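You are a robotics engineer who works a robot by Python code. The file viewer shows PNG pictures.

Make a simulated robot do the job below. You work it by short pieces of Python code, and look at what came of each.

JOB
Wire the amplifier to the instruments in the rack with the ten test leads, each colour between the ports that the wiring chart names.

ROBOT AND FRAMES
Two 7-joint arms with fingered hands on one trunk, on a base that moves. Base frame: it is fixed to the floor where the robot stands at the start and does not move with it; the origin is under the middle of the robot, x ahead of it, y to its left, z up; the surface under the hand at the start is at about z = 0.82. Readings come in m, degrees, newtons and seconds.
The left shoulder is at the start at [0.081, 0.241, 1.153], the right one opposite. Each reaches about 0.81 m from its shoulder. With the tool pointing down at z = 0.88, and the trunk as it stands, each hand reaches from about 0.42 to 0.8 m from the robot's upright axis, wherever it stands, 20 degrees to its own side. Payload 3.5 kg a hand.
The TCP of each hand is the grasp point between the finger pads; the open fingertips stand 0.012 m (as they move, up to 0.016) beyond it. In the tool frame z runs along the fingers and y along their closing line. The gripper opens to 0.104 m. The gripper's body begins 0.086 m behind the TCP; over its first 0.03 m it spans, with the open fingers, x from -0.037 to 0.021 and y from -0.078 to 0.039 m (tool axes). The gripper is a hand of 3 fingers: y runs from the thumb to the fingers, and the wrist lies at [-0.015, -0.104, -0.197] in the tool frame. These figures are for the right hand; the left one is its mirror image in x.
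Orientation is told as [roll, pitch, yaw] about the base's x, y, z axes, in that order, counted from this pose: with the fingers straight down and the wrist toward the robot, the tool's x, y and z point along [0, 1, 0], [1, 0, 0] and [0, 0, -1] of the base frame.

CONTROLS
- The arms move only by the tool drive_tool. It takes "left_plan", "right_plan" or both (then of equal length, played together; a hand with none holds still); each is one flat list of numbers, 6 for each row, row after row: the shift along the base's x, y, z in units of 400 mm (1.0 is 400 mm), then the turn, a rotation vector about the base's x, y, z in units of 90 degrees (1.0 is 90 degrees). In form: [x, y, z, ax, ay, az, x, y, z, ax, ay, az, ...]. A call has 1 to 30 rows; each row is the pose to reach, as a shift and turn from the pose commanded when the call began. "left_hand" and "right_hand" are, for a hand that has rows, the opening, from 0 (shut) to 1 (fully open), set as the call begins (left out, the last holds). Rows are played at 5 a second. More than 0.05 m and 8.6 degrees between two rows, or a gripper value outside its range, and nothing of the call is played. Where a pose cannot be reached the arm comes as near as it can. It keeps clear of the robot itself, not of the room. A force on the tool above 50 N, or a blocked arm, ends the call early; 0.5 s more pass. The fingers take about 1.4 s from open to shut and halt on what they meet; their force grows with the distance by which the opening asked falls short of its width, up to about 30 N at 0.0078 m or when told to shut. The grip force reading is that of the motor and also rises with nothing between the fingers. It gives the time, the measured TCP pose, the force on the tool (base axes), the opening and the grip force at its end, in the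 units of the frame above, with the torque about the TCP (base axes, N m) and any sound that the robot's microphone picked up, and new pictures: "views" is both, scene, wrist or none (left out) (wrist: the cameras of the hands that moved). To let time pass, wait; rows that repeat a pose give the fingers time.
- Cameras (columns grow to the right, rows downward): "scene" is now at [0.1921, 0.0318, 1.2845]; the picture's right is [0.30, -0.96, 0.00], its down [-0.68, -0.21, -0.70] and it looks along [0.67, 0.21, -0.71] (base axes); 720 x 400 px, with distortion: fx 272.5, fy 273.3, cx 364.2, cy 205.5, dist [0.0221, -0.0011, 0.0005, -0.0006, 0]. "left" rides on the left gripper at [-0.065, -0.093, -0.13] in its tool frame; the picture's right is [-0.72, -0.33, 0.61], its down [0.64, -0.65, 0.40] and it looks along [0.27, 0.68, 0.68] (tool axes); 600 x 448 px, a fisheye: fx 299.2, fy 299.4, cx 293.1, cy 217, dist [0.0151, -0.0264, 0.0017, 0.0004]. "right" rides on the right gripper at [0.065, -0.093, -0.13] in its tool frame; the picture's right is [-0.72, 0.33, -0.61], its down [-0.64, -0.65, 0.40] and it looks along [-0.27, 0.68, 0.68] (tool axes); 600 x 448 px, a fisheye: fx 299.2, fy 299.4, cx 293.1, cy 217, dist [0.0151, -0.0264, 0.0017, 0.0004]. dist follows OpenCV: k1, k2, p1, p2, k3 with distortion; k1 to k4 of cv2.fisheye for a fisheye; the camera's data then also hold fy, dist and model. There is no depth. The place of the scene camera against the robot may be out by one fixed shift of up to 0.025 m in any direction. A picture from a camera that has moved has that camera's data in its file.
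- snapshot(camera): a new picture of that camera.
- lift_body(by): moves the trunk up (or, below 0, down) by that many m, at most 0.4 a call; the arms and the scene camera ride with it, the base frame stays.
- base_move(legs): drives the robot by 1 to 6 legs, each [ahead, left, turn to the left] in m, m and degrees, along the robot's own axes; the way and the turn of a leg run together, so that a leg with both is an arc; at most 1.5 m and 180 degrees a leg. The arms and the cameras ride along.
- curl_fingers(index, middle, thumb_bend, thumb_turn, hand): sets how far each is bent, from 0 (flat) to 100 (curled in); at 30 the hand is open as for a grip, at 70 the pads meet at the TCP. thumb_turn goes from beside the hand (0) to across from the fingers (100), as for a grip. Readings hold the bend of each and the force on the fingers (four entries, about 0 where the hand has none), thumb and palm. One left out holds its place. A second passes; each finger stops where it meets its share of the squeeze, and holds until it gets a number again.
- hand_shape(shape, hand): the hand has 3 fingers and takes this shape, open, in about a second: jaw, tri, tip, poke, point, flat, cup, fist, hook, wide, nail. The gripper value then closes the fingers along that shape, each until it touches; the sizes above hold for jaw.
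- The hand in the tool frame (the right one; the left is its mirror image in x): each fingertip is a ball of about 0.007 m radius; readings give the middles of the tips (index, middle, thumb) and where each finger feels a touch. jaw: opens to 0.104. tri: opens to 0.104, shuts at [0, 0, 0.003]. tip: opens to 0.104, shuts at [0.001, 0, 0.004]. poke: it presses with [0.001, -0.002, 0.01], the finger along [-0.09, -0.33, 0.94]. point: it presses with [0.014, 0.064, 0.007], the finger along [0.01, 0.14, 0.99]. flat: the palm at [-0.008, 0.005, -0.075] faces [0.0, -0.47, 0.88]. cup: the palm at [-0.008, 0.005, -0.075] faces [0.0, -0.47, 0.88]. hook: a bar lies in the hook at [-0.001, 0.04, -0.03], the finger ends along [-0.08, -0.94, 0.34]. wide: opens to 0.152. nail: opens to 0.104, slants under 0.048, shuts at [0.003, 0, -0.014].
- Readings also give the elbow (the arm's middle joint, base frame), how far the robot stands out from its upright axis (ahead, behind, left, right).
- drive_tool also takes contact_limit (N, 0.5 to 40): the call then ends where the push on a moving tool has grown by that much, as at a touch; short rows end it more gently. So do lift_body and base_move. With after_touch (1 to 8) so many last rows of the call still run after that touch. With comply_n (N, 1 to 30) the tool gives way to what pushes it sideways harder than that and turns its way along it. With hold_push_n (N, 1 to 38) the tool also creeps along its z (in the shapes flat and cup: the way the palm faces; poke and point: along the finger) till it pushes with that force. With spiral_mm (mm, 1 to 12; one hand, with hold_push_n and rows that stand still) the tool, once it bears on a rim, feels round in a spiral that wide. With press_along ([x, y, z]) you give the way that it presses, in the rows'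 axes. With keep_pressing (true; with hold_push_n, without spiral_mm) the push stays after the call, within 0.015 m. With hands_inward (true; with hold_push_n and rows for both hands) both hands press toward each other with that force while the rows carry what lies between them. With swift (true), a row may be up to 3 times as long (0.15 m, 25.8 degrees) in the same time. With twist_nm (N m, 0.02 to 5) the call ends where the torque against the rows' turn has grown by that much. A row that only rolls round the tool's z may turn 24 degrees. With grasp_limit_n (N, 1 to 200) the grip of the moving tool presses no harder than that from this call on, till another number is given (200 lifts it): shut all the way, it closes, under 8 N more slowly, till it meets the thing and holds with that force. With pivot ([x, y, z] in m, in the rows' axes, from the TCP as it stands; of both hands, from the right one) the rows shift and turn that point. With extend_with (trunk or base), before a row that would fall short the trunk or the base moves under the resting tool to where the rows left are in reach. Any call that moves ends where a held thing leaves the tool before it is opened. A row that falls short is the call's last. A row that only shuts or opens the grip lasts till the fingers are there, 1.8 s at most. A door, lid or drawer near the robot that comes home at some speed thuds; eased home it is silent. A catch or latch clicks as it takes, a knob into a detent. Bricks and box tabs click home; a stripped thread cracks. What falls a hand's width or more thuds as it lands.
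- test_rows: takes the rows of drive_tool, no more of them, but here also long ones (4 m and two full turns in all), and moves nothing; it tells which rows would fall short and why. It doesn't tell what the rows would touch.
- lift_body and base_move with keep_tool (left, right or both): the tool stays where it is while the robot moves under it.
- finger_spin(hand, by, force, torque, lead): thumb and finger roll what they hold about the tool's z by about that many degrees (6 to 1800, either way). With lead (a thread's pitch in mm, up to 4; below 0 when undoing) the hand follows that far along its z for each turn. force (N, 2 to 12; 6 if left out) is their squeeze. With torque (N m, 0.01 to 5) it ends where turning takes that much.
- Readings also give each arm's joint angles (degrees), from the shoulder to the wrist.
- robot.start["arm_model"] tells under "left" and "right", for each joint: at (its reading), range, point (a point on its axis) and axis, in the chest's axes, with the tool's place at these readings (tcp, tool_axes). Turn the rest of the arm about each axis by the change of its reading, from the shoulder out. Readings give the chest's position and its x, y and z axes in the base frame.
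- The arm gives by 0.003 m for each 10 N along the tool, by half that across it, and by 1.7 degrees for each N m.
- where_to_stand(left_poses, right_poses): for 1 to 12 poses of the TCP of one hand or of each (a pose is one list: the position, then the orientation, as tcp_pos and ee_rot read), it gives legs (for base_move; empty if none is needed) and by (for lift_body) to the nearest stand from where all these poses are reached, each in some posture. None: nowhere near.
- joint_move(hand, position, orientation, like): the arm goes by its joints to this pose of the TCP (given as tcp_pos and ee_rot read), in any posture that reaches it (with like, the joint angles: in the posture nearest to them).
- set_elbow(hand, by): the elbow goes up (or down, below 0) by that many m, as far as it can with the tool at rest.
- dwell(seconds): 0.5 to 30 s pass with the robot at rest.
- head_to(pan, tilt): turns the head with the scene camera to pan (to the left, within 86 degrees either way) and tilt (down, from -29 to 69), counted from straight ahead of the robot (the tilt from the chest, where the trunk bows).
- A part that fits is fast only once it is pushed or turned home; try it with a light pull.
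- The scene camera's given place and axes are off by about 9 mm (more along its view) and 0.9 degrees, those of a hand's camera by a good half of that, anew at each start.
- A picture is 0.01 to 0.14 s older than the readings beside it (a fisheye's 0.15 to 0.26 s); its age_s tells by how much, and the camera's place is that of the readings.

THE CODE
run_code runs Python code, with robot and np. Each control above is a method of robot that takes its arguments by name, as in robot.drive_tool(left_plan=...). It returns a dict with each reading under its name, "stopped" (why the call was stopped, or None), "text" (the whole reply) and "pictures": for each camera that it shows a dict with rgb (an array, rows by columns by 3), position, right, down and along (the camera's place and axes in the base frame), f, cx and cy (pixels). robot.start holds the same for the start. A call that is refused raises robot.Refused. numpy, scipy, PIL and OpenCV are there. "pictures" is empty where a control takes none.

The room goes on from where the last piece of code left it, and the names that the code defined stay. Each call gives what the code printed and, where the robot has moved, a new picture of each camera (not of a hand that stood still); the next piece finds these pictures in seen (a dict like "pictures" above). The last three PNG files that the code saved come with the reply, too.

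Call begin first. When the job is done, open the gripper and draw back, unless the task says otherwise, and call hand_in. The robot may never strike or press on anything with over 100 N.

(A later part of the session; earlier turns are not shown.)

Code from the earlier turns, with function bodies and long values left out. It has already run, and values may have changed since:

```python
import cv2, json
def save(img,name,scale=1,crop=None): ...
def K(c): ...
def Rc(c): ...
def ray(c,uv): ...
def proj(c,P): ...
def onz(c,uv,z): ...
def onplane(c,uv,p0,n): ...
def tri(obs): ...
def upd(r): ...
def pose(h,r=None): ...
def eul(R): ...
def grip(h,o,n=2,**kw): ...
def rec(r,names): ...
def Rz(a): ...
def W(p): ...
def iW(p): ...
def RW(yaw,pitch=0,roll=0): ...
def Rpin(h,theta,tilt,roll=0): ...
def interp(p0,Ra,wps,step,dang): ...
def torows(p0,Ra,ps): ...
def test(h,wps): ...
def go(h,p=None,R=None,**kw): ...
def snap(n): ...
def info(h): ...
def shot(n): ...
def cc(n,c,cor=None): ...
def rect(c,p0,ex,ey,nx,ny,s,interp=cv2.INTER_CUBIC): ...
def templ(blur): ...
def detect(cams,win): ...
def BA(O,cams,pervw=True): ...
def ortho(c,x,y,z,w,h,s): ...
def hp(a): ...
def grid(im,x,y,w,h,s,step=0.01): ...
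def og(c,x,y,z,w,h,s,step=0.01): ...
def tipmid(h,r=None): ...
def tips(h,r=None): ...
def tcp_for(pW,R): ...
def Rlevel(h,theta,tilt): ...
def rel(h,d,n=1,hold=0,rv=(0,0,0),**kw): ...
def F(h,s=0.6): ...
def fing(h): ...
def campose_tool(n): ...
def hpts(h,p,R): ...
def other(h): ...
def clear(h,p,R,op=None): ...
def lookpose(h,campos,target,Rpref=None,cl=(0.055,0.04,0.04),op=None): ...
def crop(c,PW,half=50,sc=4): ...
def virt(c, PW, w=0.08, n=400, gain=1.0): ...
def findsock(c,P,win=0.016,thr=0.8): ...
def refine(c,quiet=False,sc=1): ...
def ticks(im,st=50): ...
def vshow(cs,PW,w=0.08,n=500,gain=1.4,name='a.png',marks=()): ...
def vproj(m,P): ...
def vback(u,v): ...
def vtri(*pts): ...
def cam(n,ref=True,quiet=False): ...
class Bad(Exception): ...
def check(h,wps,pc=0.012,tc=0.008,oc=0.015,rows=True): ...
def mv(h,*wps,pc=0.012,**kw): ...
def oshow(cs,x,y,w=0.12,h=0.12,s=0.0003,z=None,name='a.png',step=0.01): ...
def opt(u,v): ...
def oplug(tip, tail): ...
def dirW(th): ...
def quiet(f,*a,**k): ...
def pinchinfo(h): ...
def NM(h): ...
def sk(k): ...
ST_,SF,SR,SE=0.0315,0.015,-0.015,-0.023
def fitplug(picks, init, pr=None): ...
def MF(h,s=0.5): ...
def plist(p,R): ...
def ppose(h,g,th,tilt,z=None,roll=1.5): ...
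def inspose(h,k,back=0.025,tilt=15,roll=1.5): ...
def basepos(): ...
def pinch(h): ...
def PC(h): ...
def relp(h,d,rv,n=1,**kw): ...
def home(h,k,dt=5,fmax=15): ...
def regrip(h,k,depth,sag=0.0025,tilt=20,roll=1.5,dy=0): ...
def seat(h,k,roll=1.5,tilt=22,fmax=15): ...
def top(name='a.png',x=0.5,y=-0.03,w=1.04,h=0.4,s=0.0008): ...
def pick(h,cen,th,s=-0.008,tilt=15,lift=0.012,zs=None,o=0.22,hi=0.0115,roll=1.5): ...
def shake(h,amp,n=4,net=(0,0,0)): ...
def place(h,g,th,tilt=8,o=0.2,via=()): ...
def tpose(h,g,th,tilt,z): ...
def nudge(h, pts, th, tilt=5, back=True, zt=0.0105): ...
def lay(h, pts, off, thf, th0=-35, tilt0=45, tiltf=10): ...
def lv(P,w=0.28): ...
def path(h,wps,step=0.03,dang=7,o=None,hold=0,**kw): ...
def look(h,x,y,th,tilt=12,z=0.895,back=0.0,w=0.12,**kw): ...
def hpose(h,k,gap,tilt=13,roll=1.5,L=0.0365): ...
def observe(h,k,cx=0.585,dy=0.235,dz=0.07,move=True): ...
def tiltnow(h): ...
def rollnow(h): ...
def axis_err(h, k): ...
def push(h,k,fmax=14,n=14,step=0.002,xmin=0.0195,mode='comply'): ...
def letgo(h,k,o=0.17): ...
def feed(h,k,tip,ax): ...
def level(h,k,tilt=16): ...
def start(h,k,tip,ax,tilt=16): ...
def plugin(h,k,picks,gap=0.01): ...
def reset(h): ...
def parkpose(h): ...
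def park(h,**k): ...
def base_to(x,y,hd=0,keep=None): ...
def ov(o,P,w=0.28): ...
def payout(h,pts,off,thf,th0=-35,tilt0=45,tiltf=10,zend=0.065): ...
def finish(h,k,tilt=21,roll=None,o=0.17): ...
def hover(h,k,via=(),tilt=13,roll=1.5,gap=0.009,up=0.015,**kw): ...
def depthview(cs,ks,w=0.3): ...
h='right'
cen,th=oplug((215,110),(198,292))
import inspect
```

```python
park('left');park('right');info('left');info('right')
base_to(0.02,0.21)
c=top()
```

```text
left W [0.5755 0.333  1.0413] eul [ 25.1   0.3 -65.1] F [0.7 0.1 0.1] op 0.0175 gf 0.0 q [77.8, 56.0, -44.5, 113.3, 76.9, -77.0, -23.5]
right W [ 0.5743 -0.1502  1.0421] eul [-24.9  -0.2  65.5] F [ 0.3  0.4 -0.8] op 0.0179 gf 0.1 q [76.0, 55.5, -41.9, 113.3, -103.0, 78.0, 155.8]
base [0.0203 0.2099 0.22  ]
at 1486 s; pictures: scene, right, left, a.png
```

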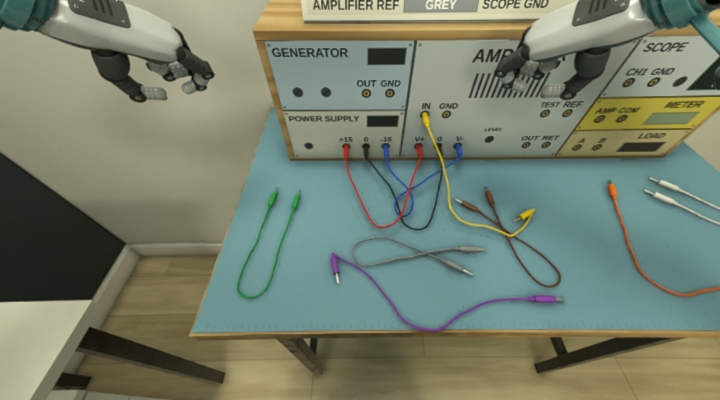

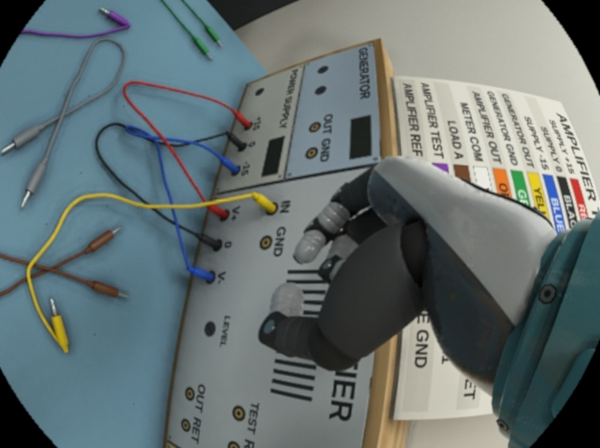

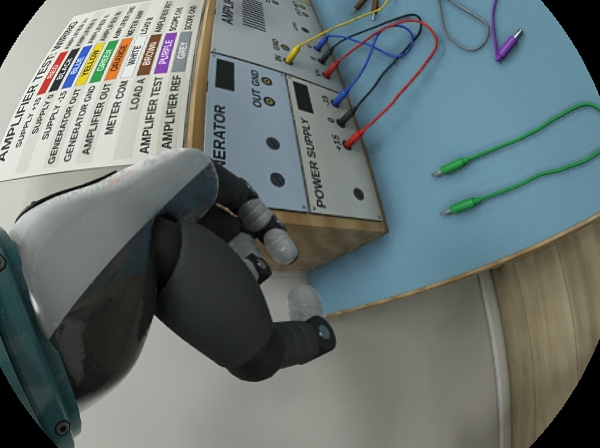

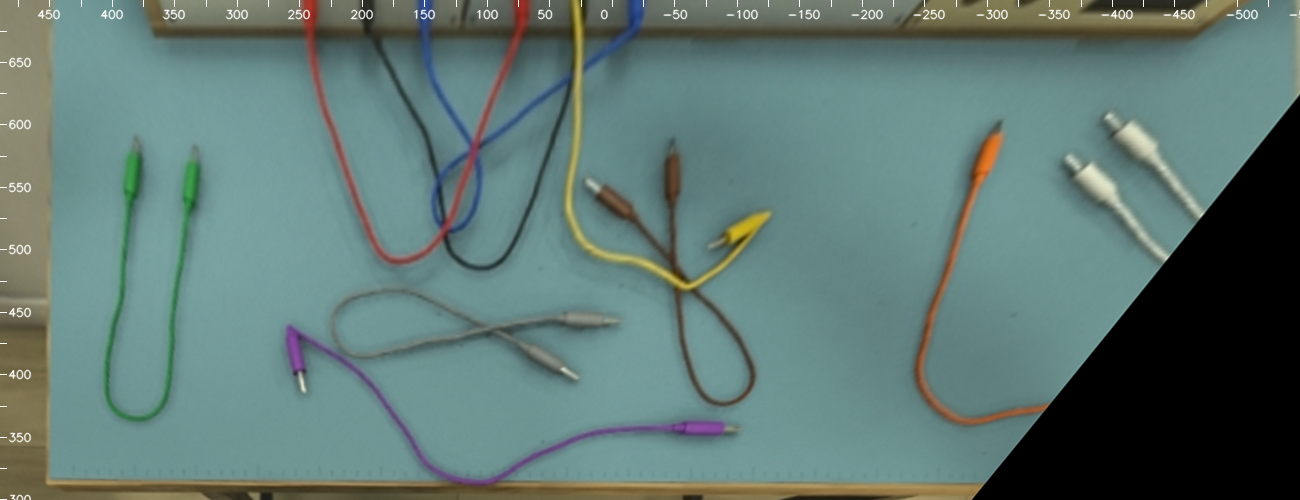

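```python
h='right'
mv('left',(W([0.50,0.53,1.06]),None))
c=look(h,0.558,0.335,-3);info(h)
```

```text
right W [0.5643 0.3345 0.881 ] eul [-11.9  -1.3  87. ] F [-0.2  1.4 -0.9] op 0.0179 gf 0.1 q [74.5, 0.7, -64.4, 73.0, -116.3, 64.6, 151.0]
at 1492 s; pictures: scene, right, left, a.png
```

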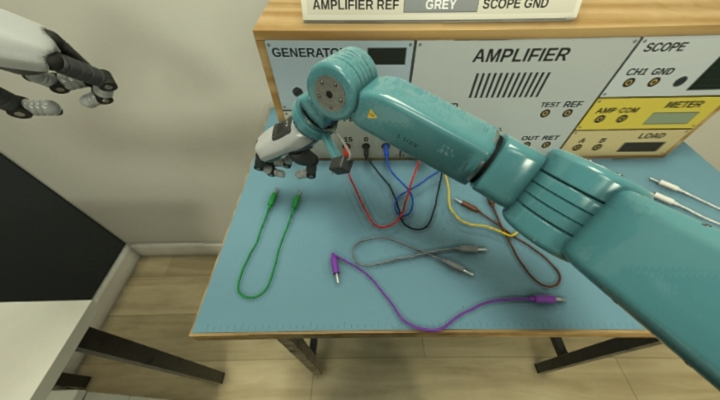

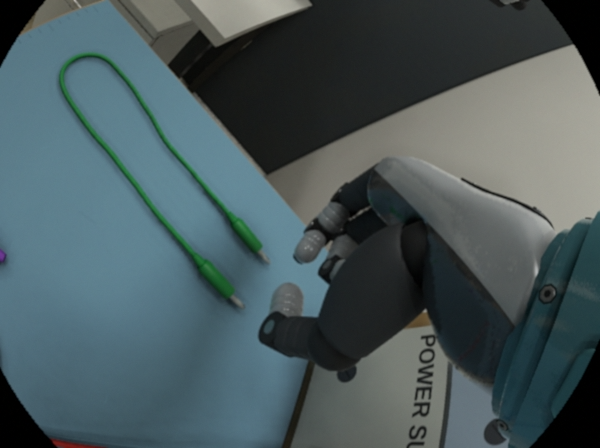

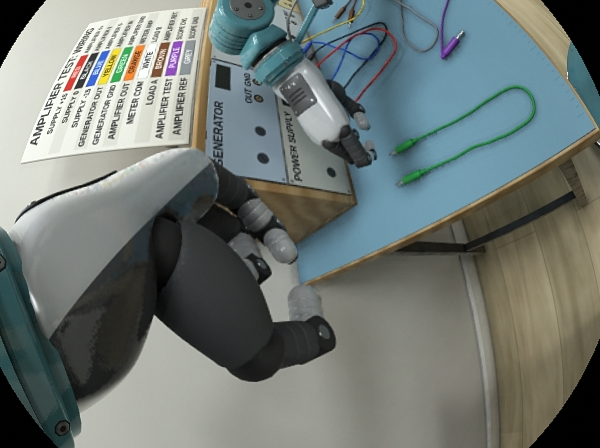

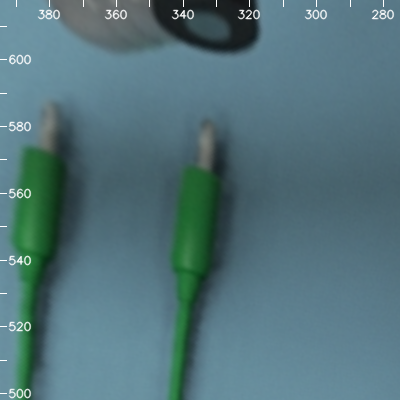

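```python
cen,th=oplug((209,119),(186,299))
pick(h,cen,th,s=-0.006,tilt=12)
```

```text
plug [0.5517 0.336  0.8255] -7.3 len 0.0544
t 1499.3 op 0.0065 gf 5.7 gap 20.7 z [0.8273 0.8277] touch [array([-0.2, -1.2, -3.9]), array([-0.5,  5.2, -0.5])] F [1.  1.1 3.5]
t 1502.5 op 0.0049 gf 5.7 gap 21.1 z [0.8378 0.84  ] touch [array([-0. , -5.7, -1.8]), array([ 0.7,  4.7, -2.4])] F [-0.5  1.  -0.3]
at 1502 s; pictures: scene, right
```

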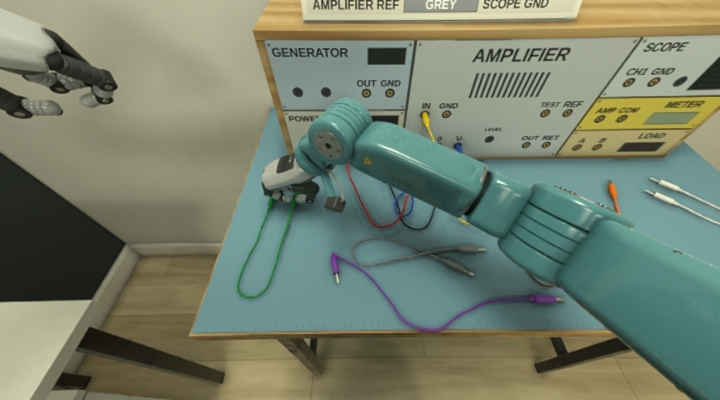

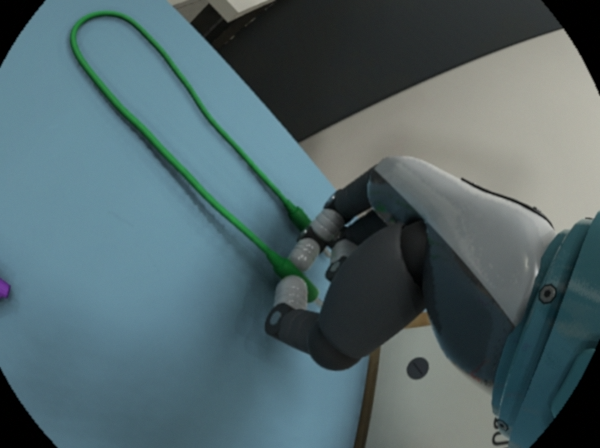

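```python
mv(h,ppose(h,[0.54,0.32,0.90],-5,12),ppose(h,[0.54,0.17,0.96],0,12),step=0.012,dang=4);pinchinfo(h)
base_to(0.03,0.06,keep=h)
park('left')
hover(h,'aGND',via=[ppose(h,[0.55,0.05,0.96],0,12)],roll=8,dz=0.075)
```

```text
t 1507.0 op 0.0045 gf 5.7 gap 19.2 z [0.9594 0.9602] touch [array([ 3.4, -4.5, -3.2]), array([ 1.6,  5.3, -1.9])] F [0.6 0.4 0.3]
base [0.0324 0.066  0.32  ]
right W [0.6306 0.0482 0.9276] eul [-13.3  -8.   90. ] F [-0.6  0.7  0.3] op 0.0041 gf 5.4 q [74.2, 18.1, -52.0, 75.5, -98.6, 68.9, 129.1]
look left tcp [0.6186 0.1339 1.0898] [  96.    0. -132.] clear [0.0235 0.1559 0.0563] (480, 130)
t 1523.0 op 0.0041 gf 5.4 gap 20.0 z [0.9409 0.9393] touch [array([ 3.5, -4.7, -4.3]), array([ 3.3,  5.9, -3.3])] F [-0.1  0.   0.1]
pinch [-47.4   2.1   1.1]
at 1523 s; pictures: scene, right, left, a.png
```

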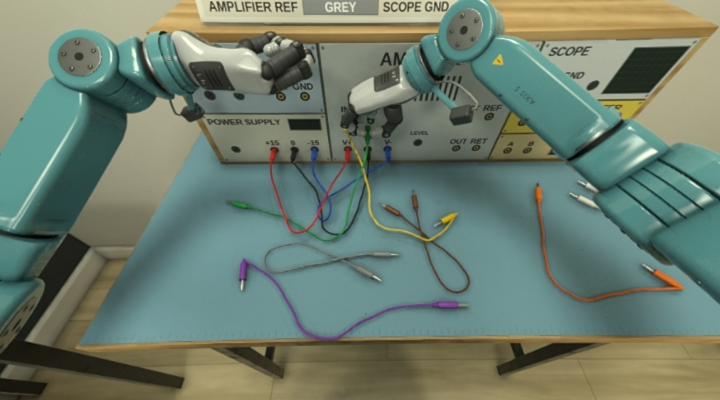

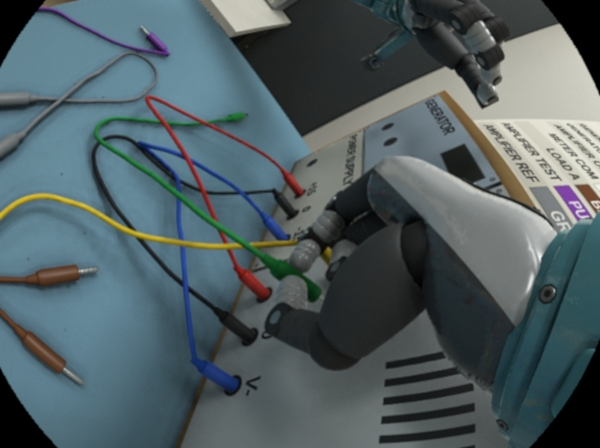

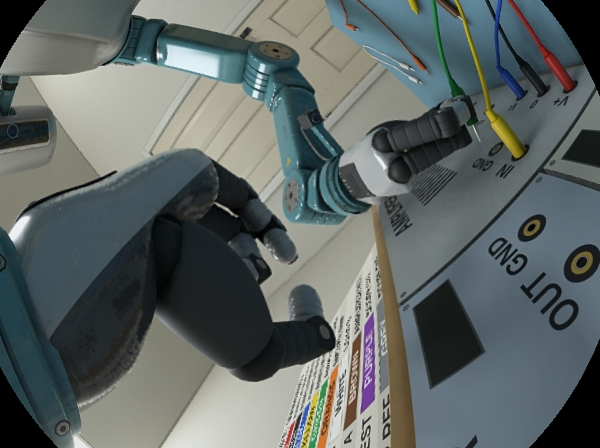

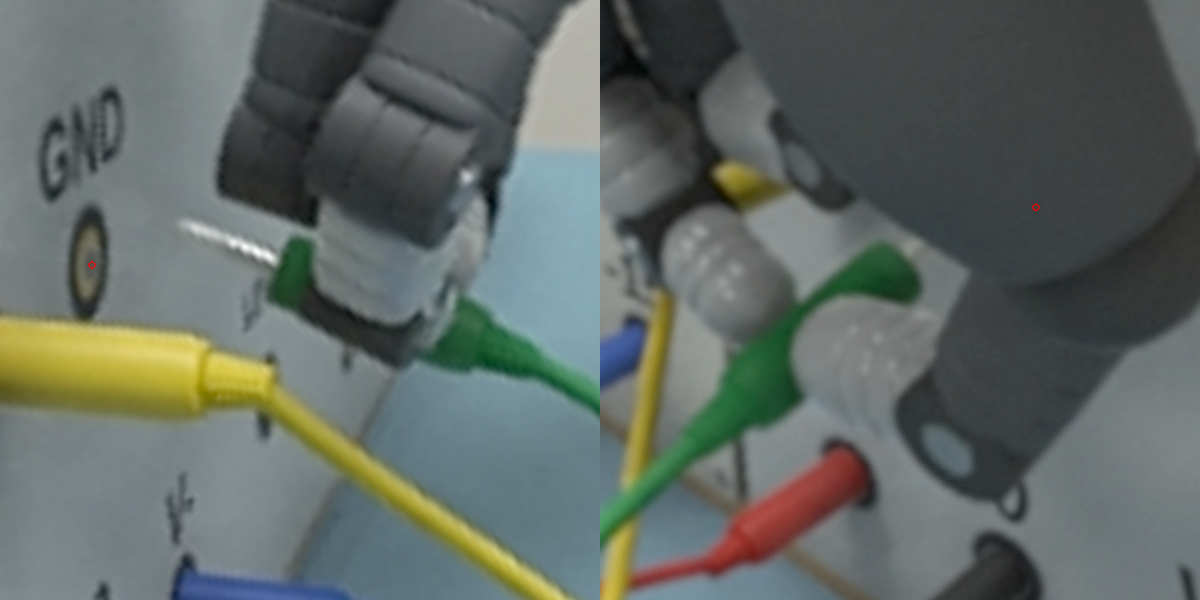

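```python
tip,ax=fitplug([(180,226,ST_),(282,268,SF),(540,367,SE),(692,443,SE),(897,265,SF),(918,245,None)],sk('aGND')-[0.012,0,0])
print((tip-sk('aGND'))*1000,(tip-pinch(h))@ax)
```

```text
tip [0.6579 0.044  0.9463] yaw -2.2 pitch 17.3 res [-0.  -0.1 -0.3  0.1 -0.1 -0.1  0.3 -0.   0.2 -0.1  0.1]
[-13.8578   0.8768   6.7636] 0.03367840665987158
at 1523 s; pictures: none, as the robot has not moved
```

```python
for t in (13,10,7,4):
    print(t,np.round(clear(h,*ppose(h,sk('aGND')+[-0.031,0,-0.008],0,t,roll=8)),4))
```

```text
13 [-0.0055  0.0794  0.0677]
10 [-0.0151  0.0791  0.0686]
7 [-0.0247  0.0788  0.0698]
4 [-0.0343  0.0785  0.0713]
at 1523 s; pictures: none, as the robot has not moved
```

```python
start(h,'aGND',tip,ax)
observe(h,'aGND',move=False)
```

```text
offset mm [13.9 -0.9 -7.2]
contact depth 2.8 [-1.7  1.2  0.4] L 33.7
level [  0.3 -10. ] [-1.8  0.9 -0.7] [-30.5   1.9   4. ]
x-28.8 e-1.7,-0.2 F-2.4,1.8,-0.7 T0.02 | x-28.1 e-0.1,-0.3 F-3.5,0.6,-0.2 T0.02 | x-25.6 e-0.8,-0.1 F-2.5,0.9,-1.1 T0.04 | x-23.9 e0.8,-0.8 F-3.2,0.9,-0.5 T0.04 | x-23.4 e-0.9,-0.3 F-5.9,2.0,-0.5 T0.02 | x-23.1 e1.2,0.0 F-6.1,1.2,-1.6 T0.05 | 
t 1546.0 op 0.0025 gf 30.2 gap 18.8 z [0.9435 0.9418] touch [array([ 3.7, -3.7, -4.3]), array([ 2.4,  4.8, -3.7])] F [-6.7  1.2 -1.4]
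t 1547.3 op 0.0025 gf 30.0 gap 18.8 z [0.9435 0.9418] touch [array([ 3.9, -3.5, -3.8]), array([ 3.2,  5.3, -2.2])] F [-6.1  0.1 -1.7]
pinch [-23.1   1.5   4.6]
at 1548 s; pictures: scene, right, a.png
```

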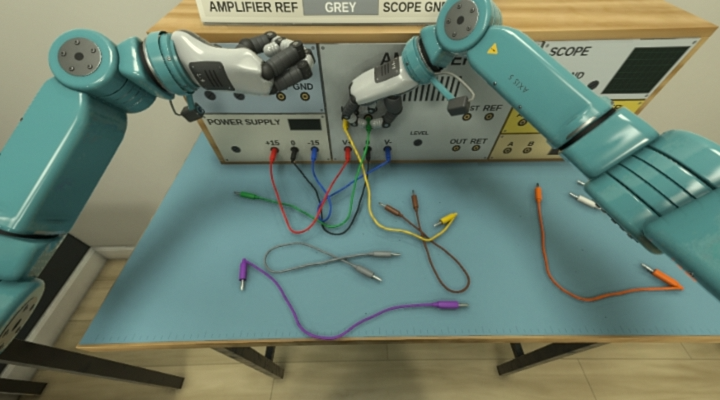

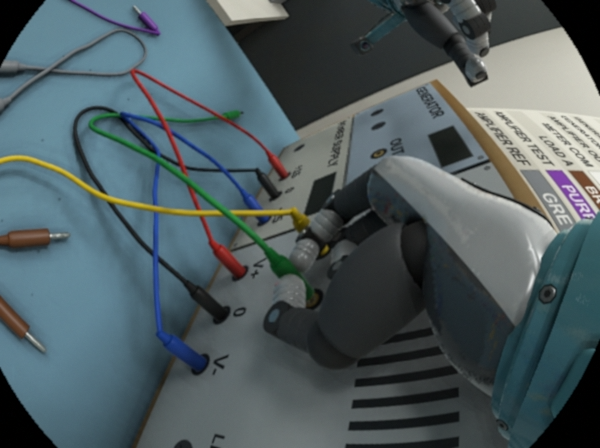

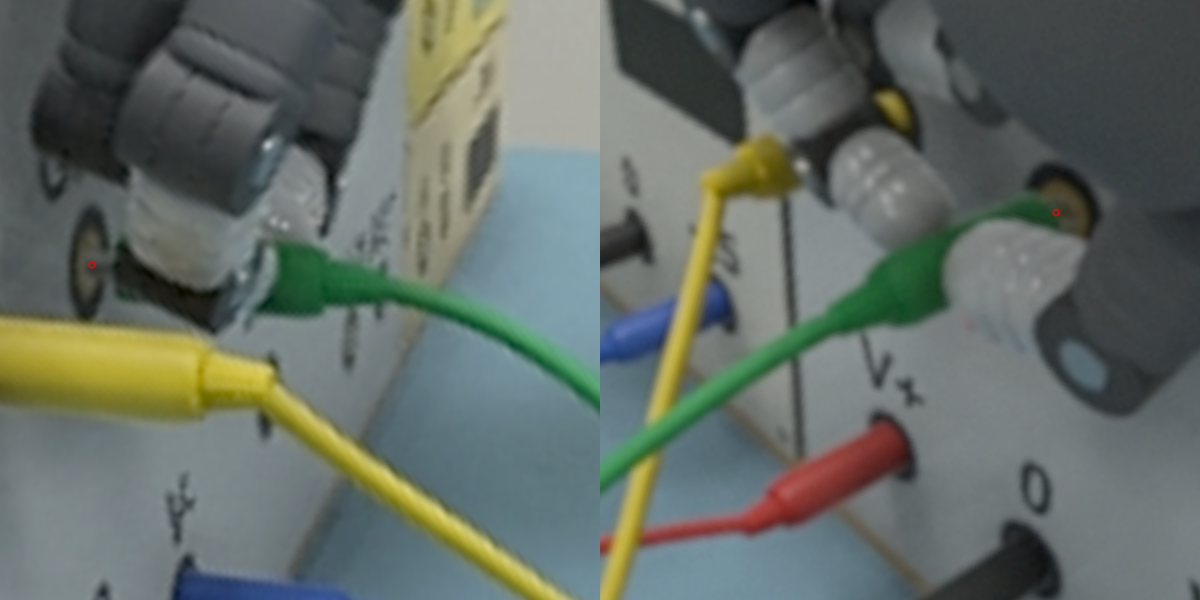

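```python
finish(h,'aGND');letgo(h,'aGND')
```

```text
depth 9.6 roll 7.9
x-37.6 e-0.5,-2.1 F-4.4,1.4,0.6 T0.03 | x-35.3 e1.2,-1.9 F-7.7,1.7,0.5 T0.08 | x-35.3 e2.8,-2.2 F-8.8,1.2,0.3 T0.04 | x-34.7 e2.9,-2.5 F-12.9,-0.1,-0.4 T0.11 | x-30.5 e2.2,-2.0 F-9.3,0.7,-0.3 T0.06 | x-30.4 e1.9,-1.4 F-12.1,0.8,0.1 T0.09 | x-28.7 e2.8,-2.7 F-16.3,0.3,-0.2 T0.12 | x-28.9 e2.0,-2.4 F-19.4,1.3,0.2 T0.17 | 
t 1567.7 op 0.0031 gf 30.4 gap 18.7 z [0.9426 0.9408] touch [array([ 3.2, -4.8, -4.6]), array([ 1.5,  6.2, -2.2])] F [-18.5   0.9   0.6]
at 1573 s; pictures: scene, right, a.png
```

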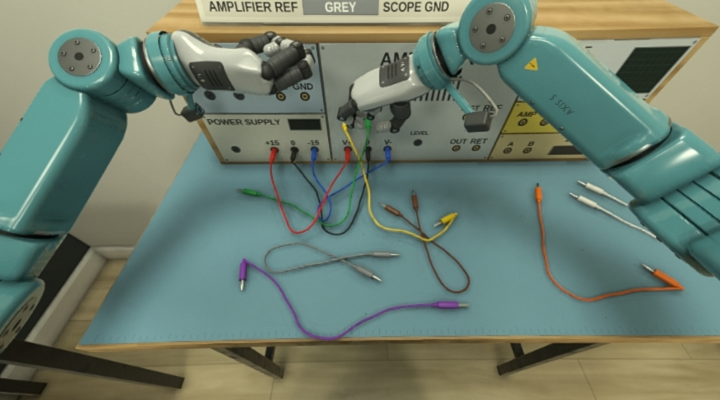

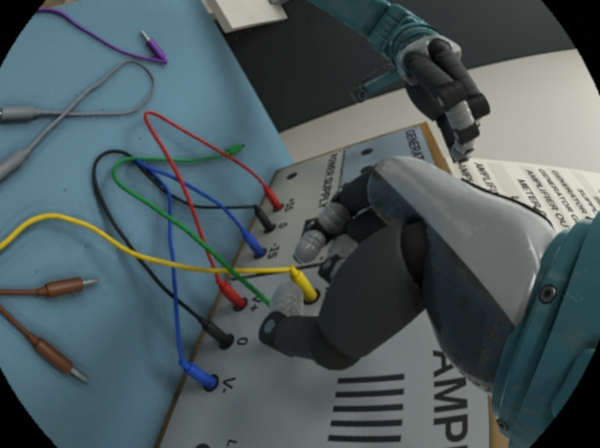

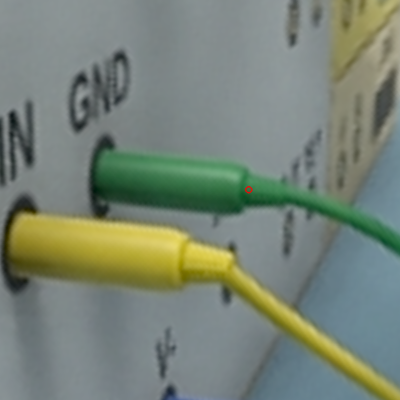

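```python
park('right');park('left')
c=cam('scene',quiet=True);c1=cam('left',quiet=True);c2=cam('right',quiet=True)
vshow([c1,c2],[0.55,0.17,0.84],0.33,600,name='b.png')
oshow([c],0.52,0.15,0.5,0.35,0.0005,step=0.025)
```

```text
at 1581 s; pictures: scene, right, left, b.png, a.png
```

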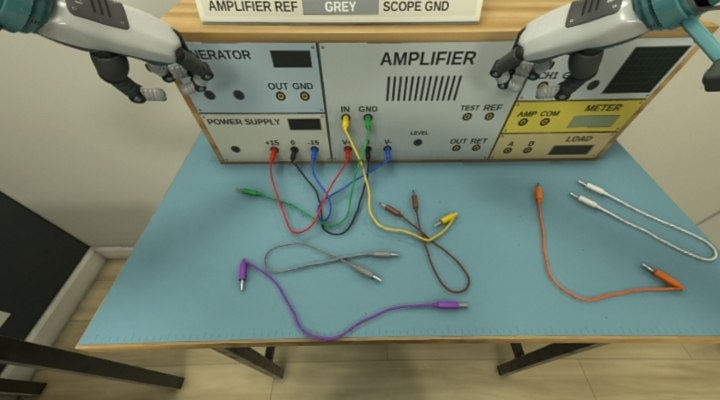

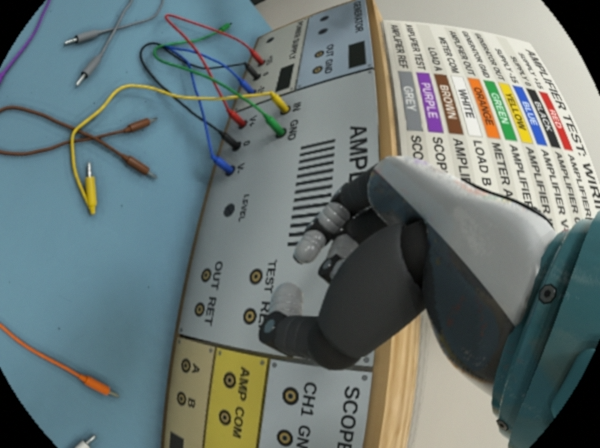

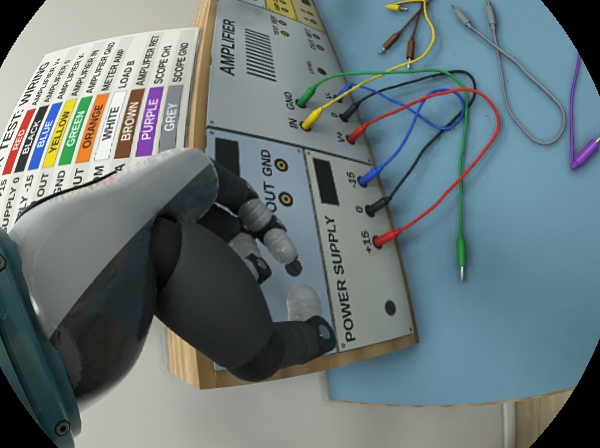

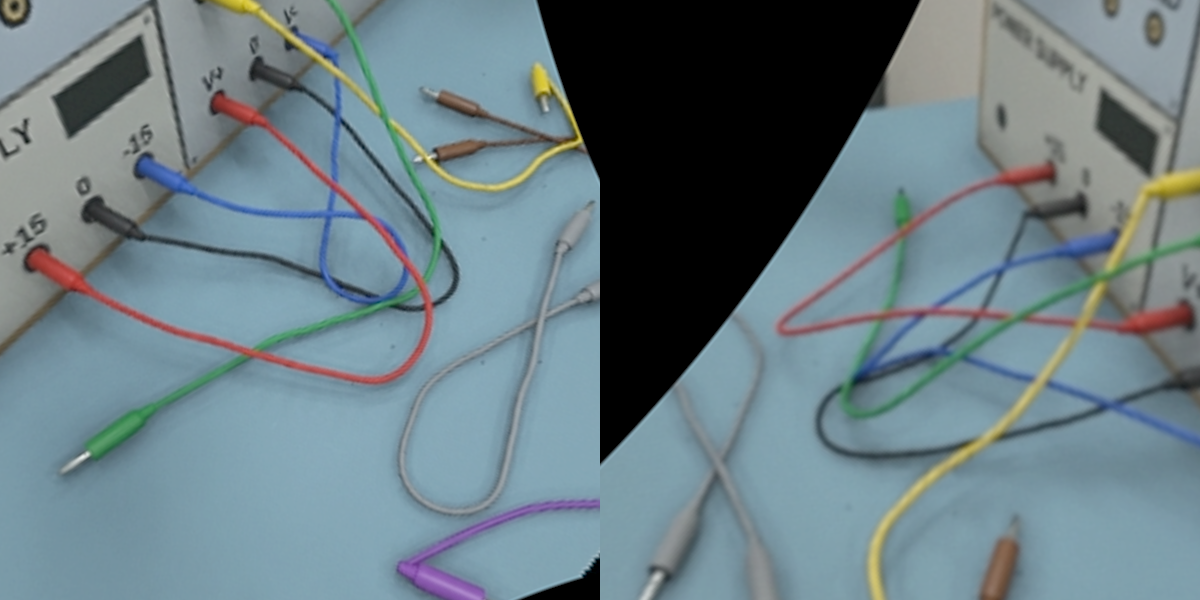

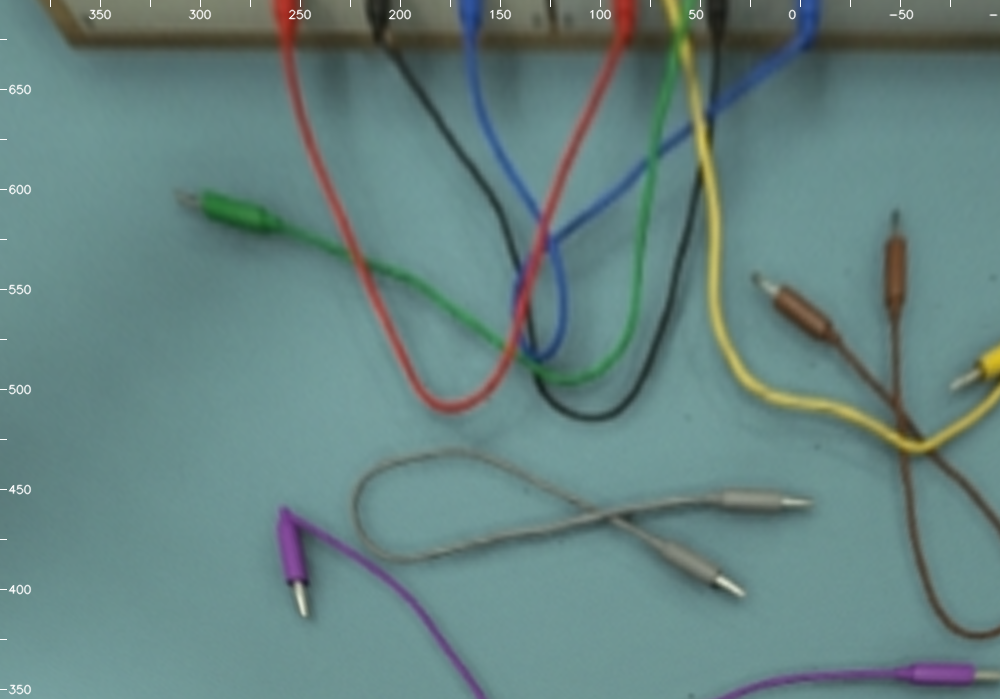

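```python
base_to(0.02,0.15)
h='left'
c=look(h,0.588,0.283,72,z=0.905);info(h)
```

```text
base [0.0216 0.1495 0.02  ]
left W [0.5894 0.2879 0.8895] eul [ 12.1  -1.4 -18. ] F [0.1 0.1 0.3] op 0.0175 gf 0.0 q [66.7, 31.6, -58.7, 107.6, 31.2, -87.1, 37.2]
at 1585 s; pictures: scene, right, left, a.png
```

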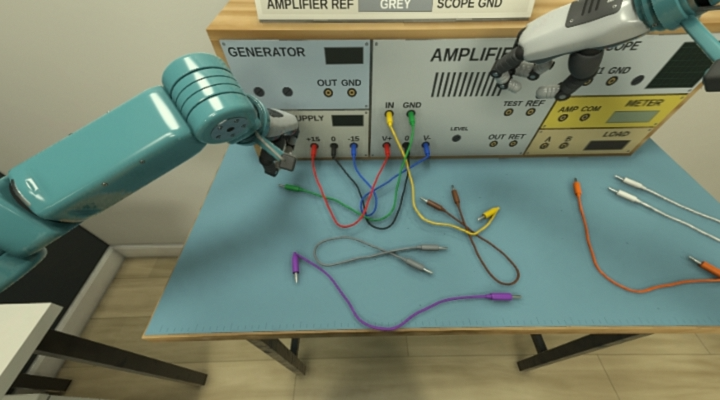

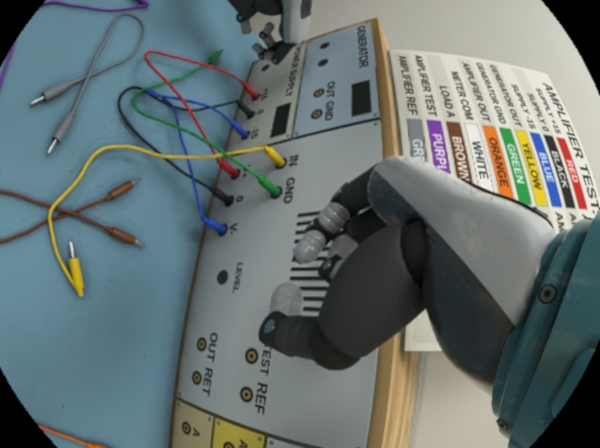

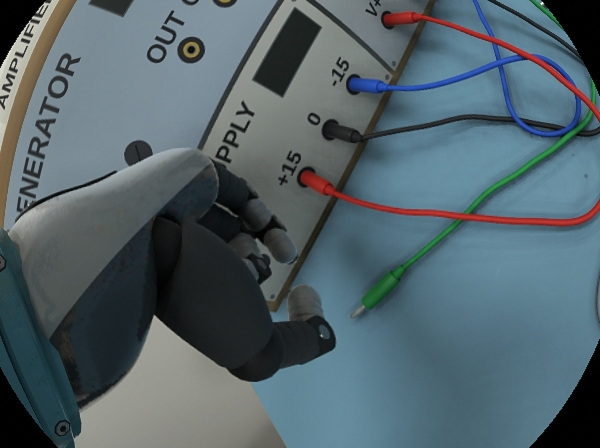

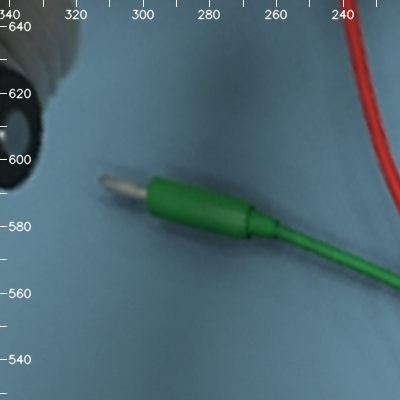

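```python
cen,th=oplug((100,180),(277,230))
pick(h,cen,th,s=-0.006,tilt=12)
```

```text
plug [0.5854 0.2829 0.8255] 74.2 len 0.0552
t 1592.4 op 0.0069 gf 5.6 gap 20.6 z [0.8273 0.8284] touch [array([-4.4,  1.9, -3.2]), array([ 4. , -0.7, -2.5])] F [ 1.7 -0.7  2.5]
t 1595.5 op 0.0056 gf 5.4 gap 19.8 z [0.8384 0.8393] touch [array([-5. ,  4.6, -3.4]), array([ 4.4, -2.6, -2.5])] F [ 0.2 -0.9 -0.6]
at 1596 s; pictures: scene, left
```

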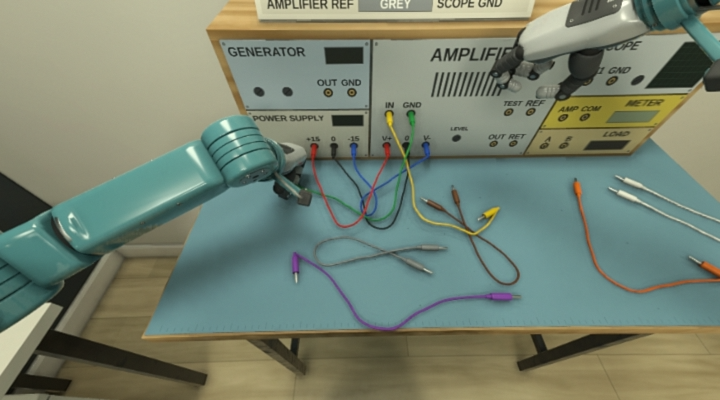

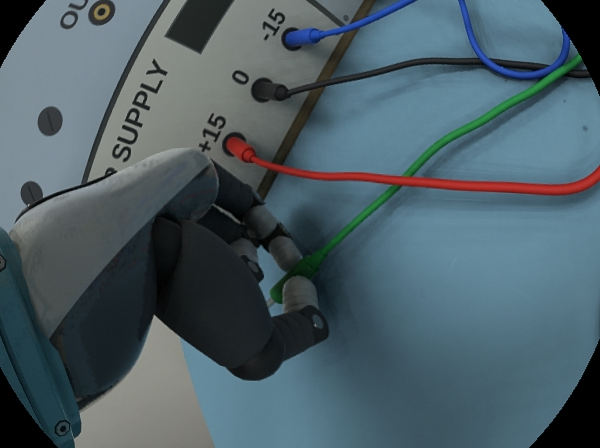

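```python
mv(h,ppose(h,[0.56,0.285,0.85],74,12),ppose(h,[0.45,0.27,0.865],74,12),ppose(h,[0.43,0.24,0.93],55,12),ppose(h,[0.47,0.2,0.99],20,12),ppose(h,[0.54,0.17,1.0],0,12),step=0.012,dang=4);pinchinfo(h)
```

```text
t 1603.5 op 0.0052 gf 4.9 gap 20.5 z [0.9994 0.9997] touch [array([ 2.9,  5.3, -3.9]), array([ 0.4, -5.3, -3.3])] F [0.1 0.7 0.3]
at 1603 s; pictures: scene, left
```

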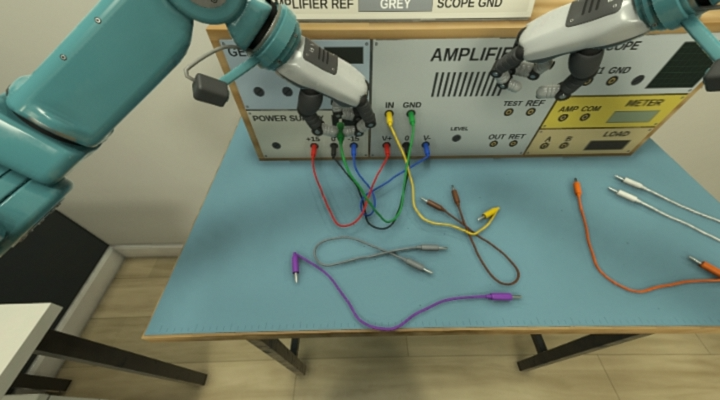

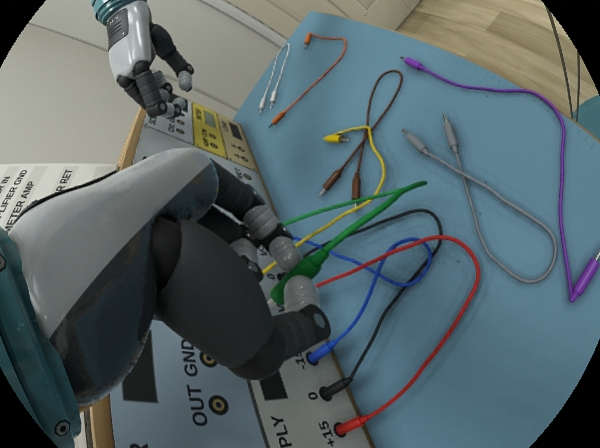

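```python
base_to(0.03,0.14,keep=h)
hover(h,'gGND',roll=2,dz=0.06)
```

```text
base [0.0282 0.1395 0.02  ]
left W [0.6302 0.1551 0.9742] eul [ 12.8  -2.  -89.8] F [-0.7  0.2 -0.5] op 0.0052 gf 5.3 q [81.9, 15.2, -52.5, 73.3, 79.5, -77.1, -46.0]
look right tcp [0.6164 0.0686 1.1331] [-99.  -1. 132.] clear [0.0257 0.1894 0.047 ] (106, 130)
t 1612.6 op 0.0052 gf 5.2 gap 20.5 z [0.9871 0.9873] touch [array([ 2.1,  5.4, -4. ]), array([ 0.5, -4.6, -2.7])] F [-0.2  0.4 -0.4]
pinch [-47.4   1.4   3.8]
at 1613 s; pictures: scene, right, left, a.png
```

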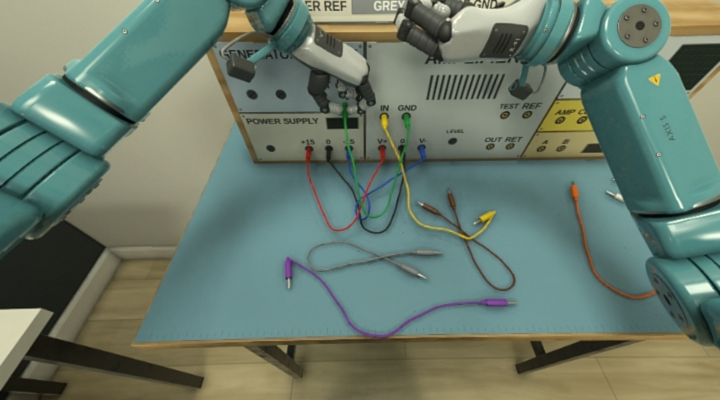

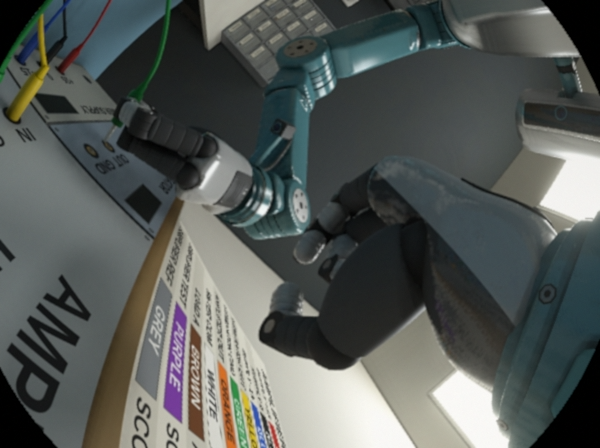

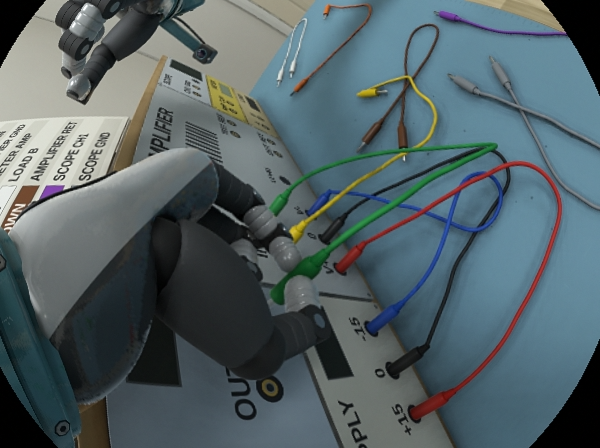

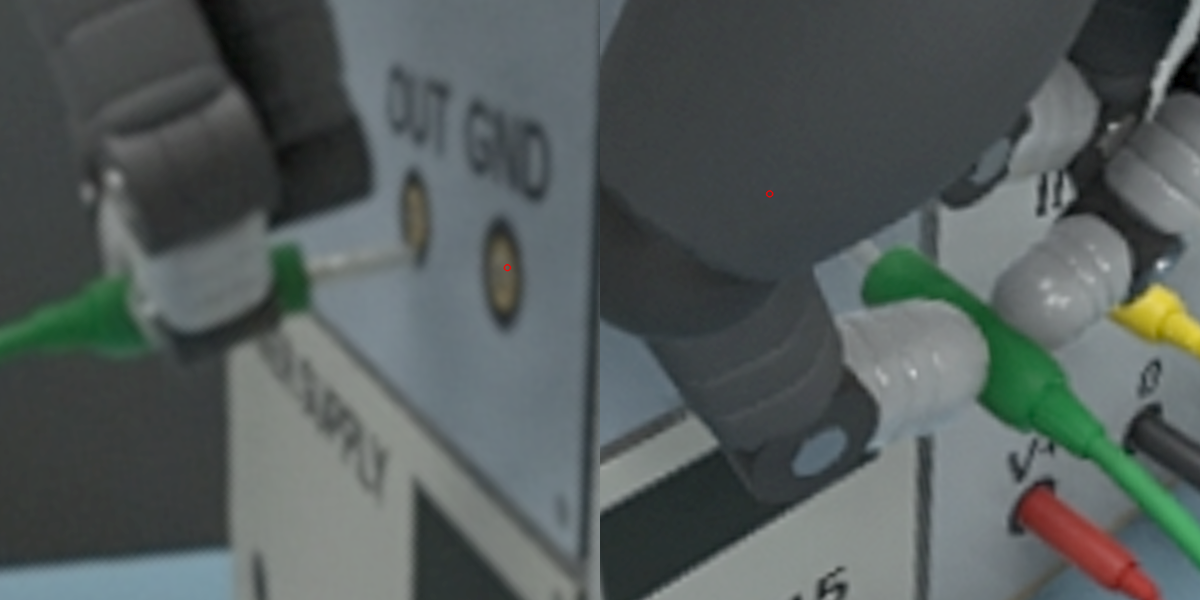

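```python
tip,ax=fitplug([(408,252,ST_),(303,276,SF),(25,335,SE),(1097,447,SE),(887,272,SF),(866,250,None)],sk('gGND')-[0.012,0,0])
start(h,'gGND',tip,ax);finish(h,'gGND');letgo(h,'gGND')
```

```text
tip [0.6573 0.1557 0.9867] yaw 1.0 pitch 8.8 res [ 0.2  0.  -0.1 -0.2  0.6 -0.  -0.2 -0.1 -0.7  0.2 -0.3]
offset mm [14.4 -0.4 -3.3]
contact depth 1.0 [-3.  -0.1  0.2] L 32.5
Traceback (most recent call last):
  File "code132", line 2, in <module>
    start(h,'gGND',tip,ax);finish(h,'gGND');letgo(h,'gGND')
    ~~~~~^^^^^^^^^^^^^^^^^
  File "code88", line 17, in start
    feed(h,k,tip,ax);level(h,k,tilt);grip(h,0,n=4,grasp_limit_n=30)
    ~~~~^^^^^^^^^^^^
  File "code88", line 12, in feed
    if con<0.0012: rel(h,[-0.005,0,0]);raise Bad('on the rim')
                                       ^^^^^^^^^^^^^^^^^^^^^^^
Bad: on the rim
at 1619 s; pictures: scene, left
```

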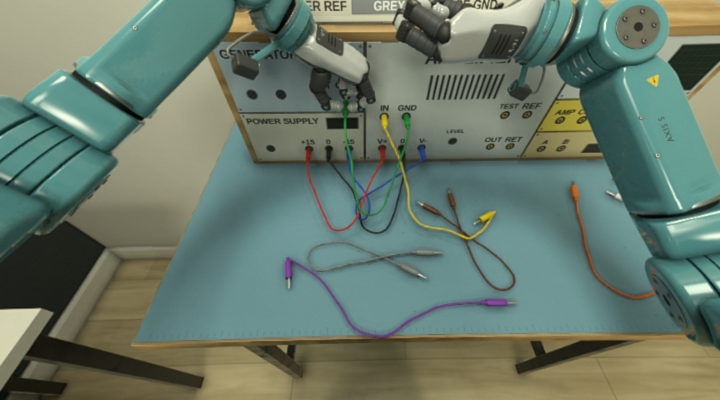

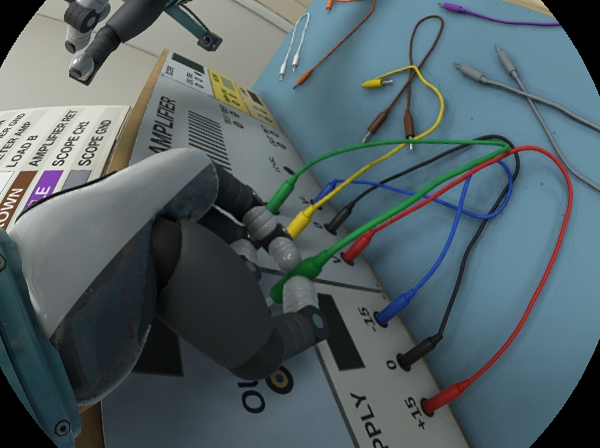

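```python
observe(h,'gGND',move=False)
```

```text
t 1620.2 op 0.005 gf 5.4 gap 20.2 z [0.982  0.9832] touch [array([ 2.6,  4.3, -2.8]), array([ 1. , -5.6, -3.3])] F [ 0.1  0.1 -0.1]
pinch [-36.5  -0.6  -0.7]
at 1620 s; pictures: scene, a.png
```

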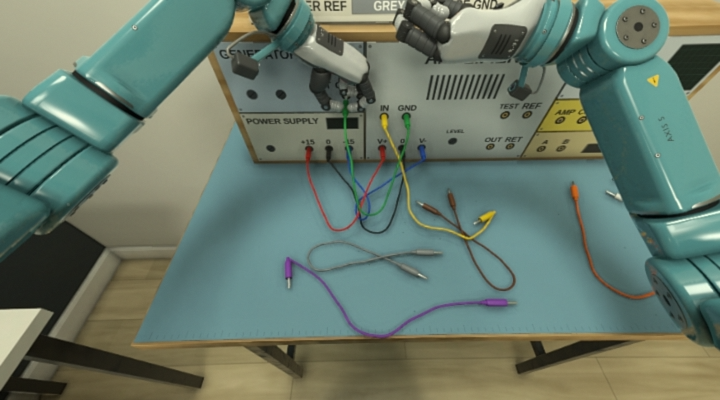

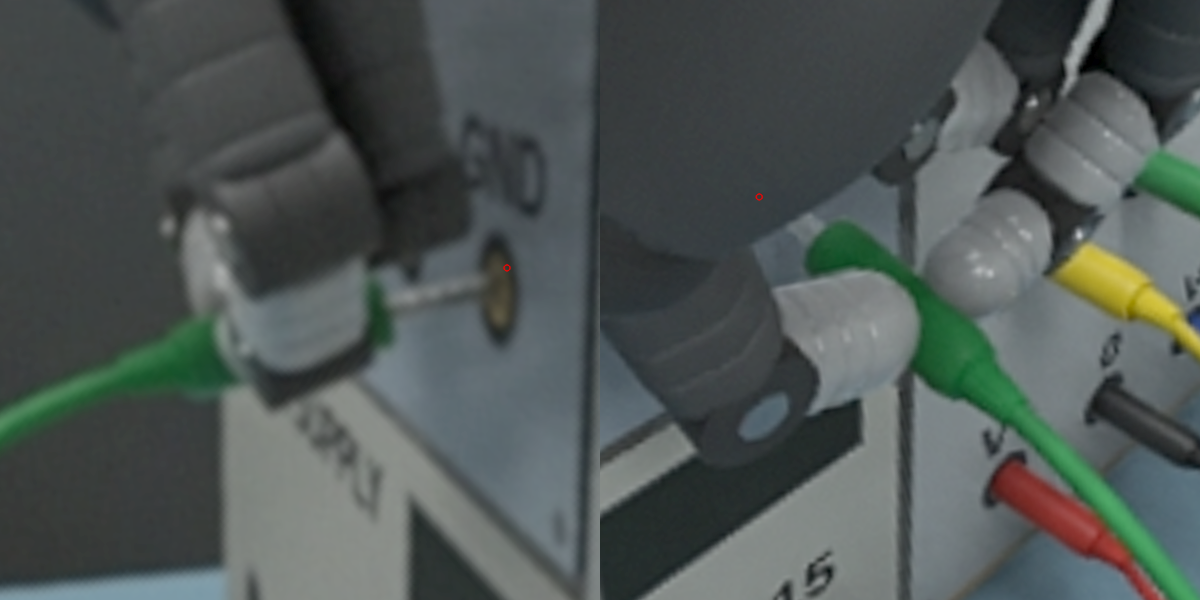

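```python
c1=cam('right');c2=cam('left')
```

```text
no sockets
no sockets
at 1621 s; pictures: scene
```

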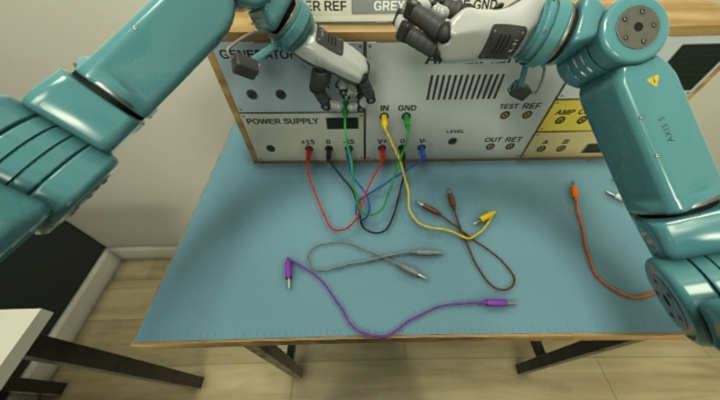

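```python
rel(h,[-0.008,0,0],n=2)
c1=cam('right');c2=cam('left')
im1,m1=virt(c1,sk('gGND')+[0,0.02,0],0.06,500,1.4);im2,m2=virt(c2,sk('gOUT'),0.06,500,1.4)
for im,m in((im1,m1),(im2,m2)):
    for k in('gGND','gOUT'):
        u=vproj(m,W(sk(k)));cv2.circle(im,(int(u[0]*16),int(u[1]*16)),48,(255,0,0),1,cv2.LINE_AA,4)
save(np.hstack([im1,im2]),'b.png')
S=sk('gGND');print(np.round((pinch(h)-S)*1000,1));vshow([c1,c2],S-[0.031,0,0.003],0.085,600,marks=[S])
```

```text
no sockets
no sockets
[-43.9   0.4  -2.1]
at 1623 s; pictures: scene, left, b.png, a.png
```

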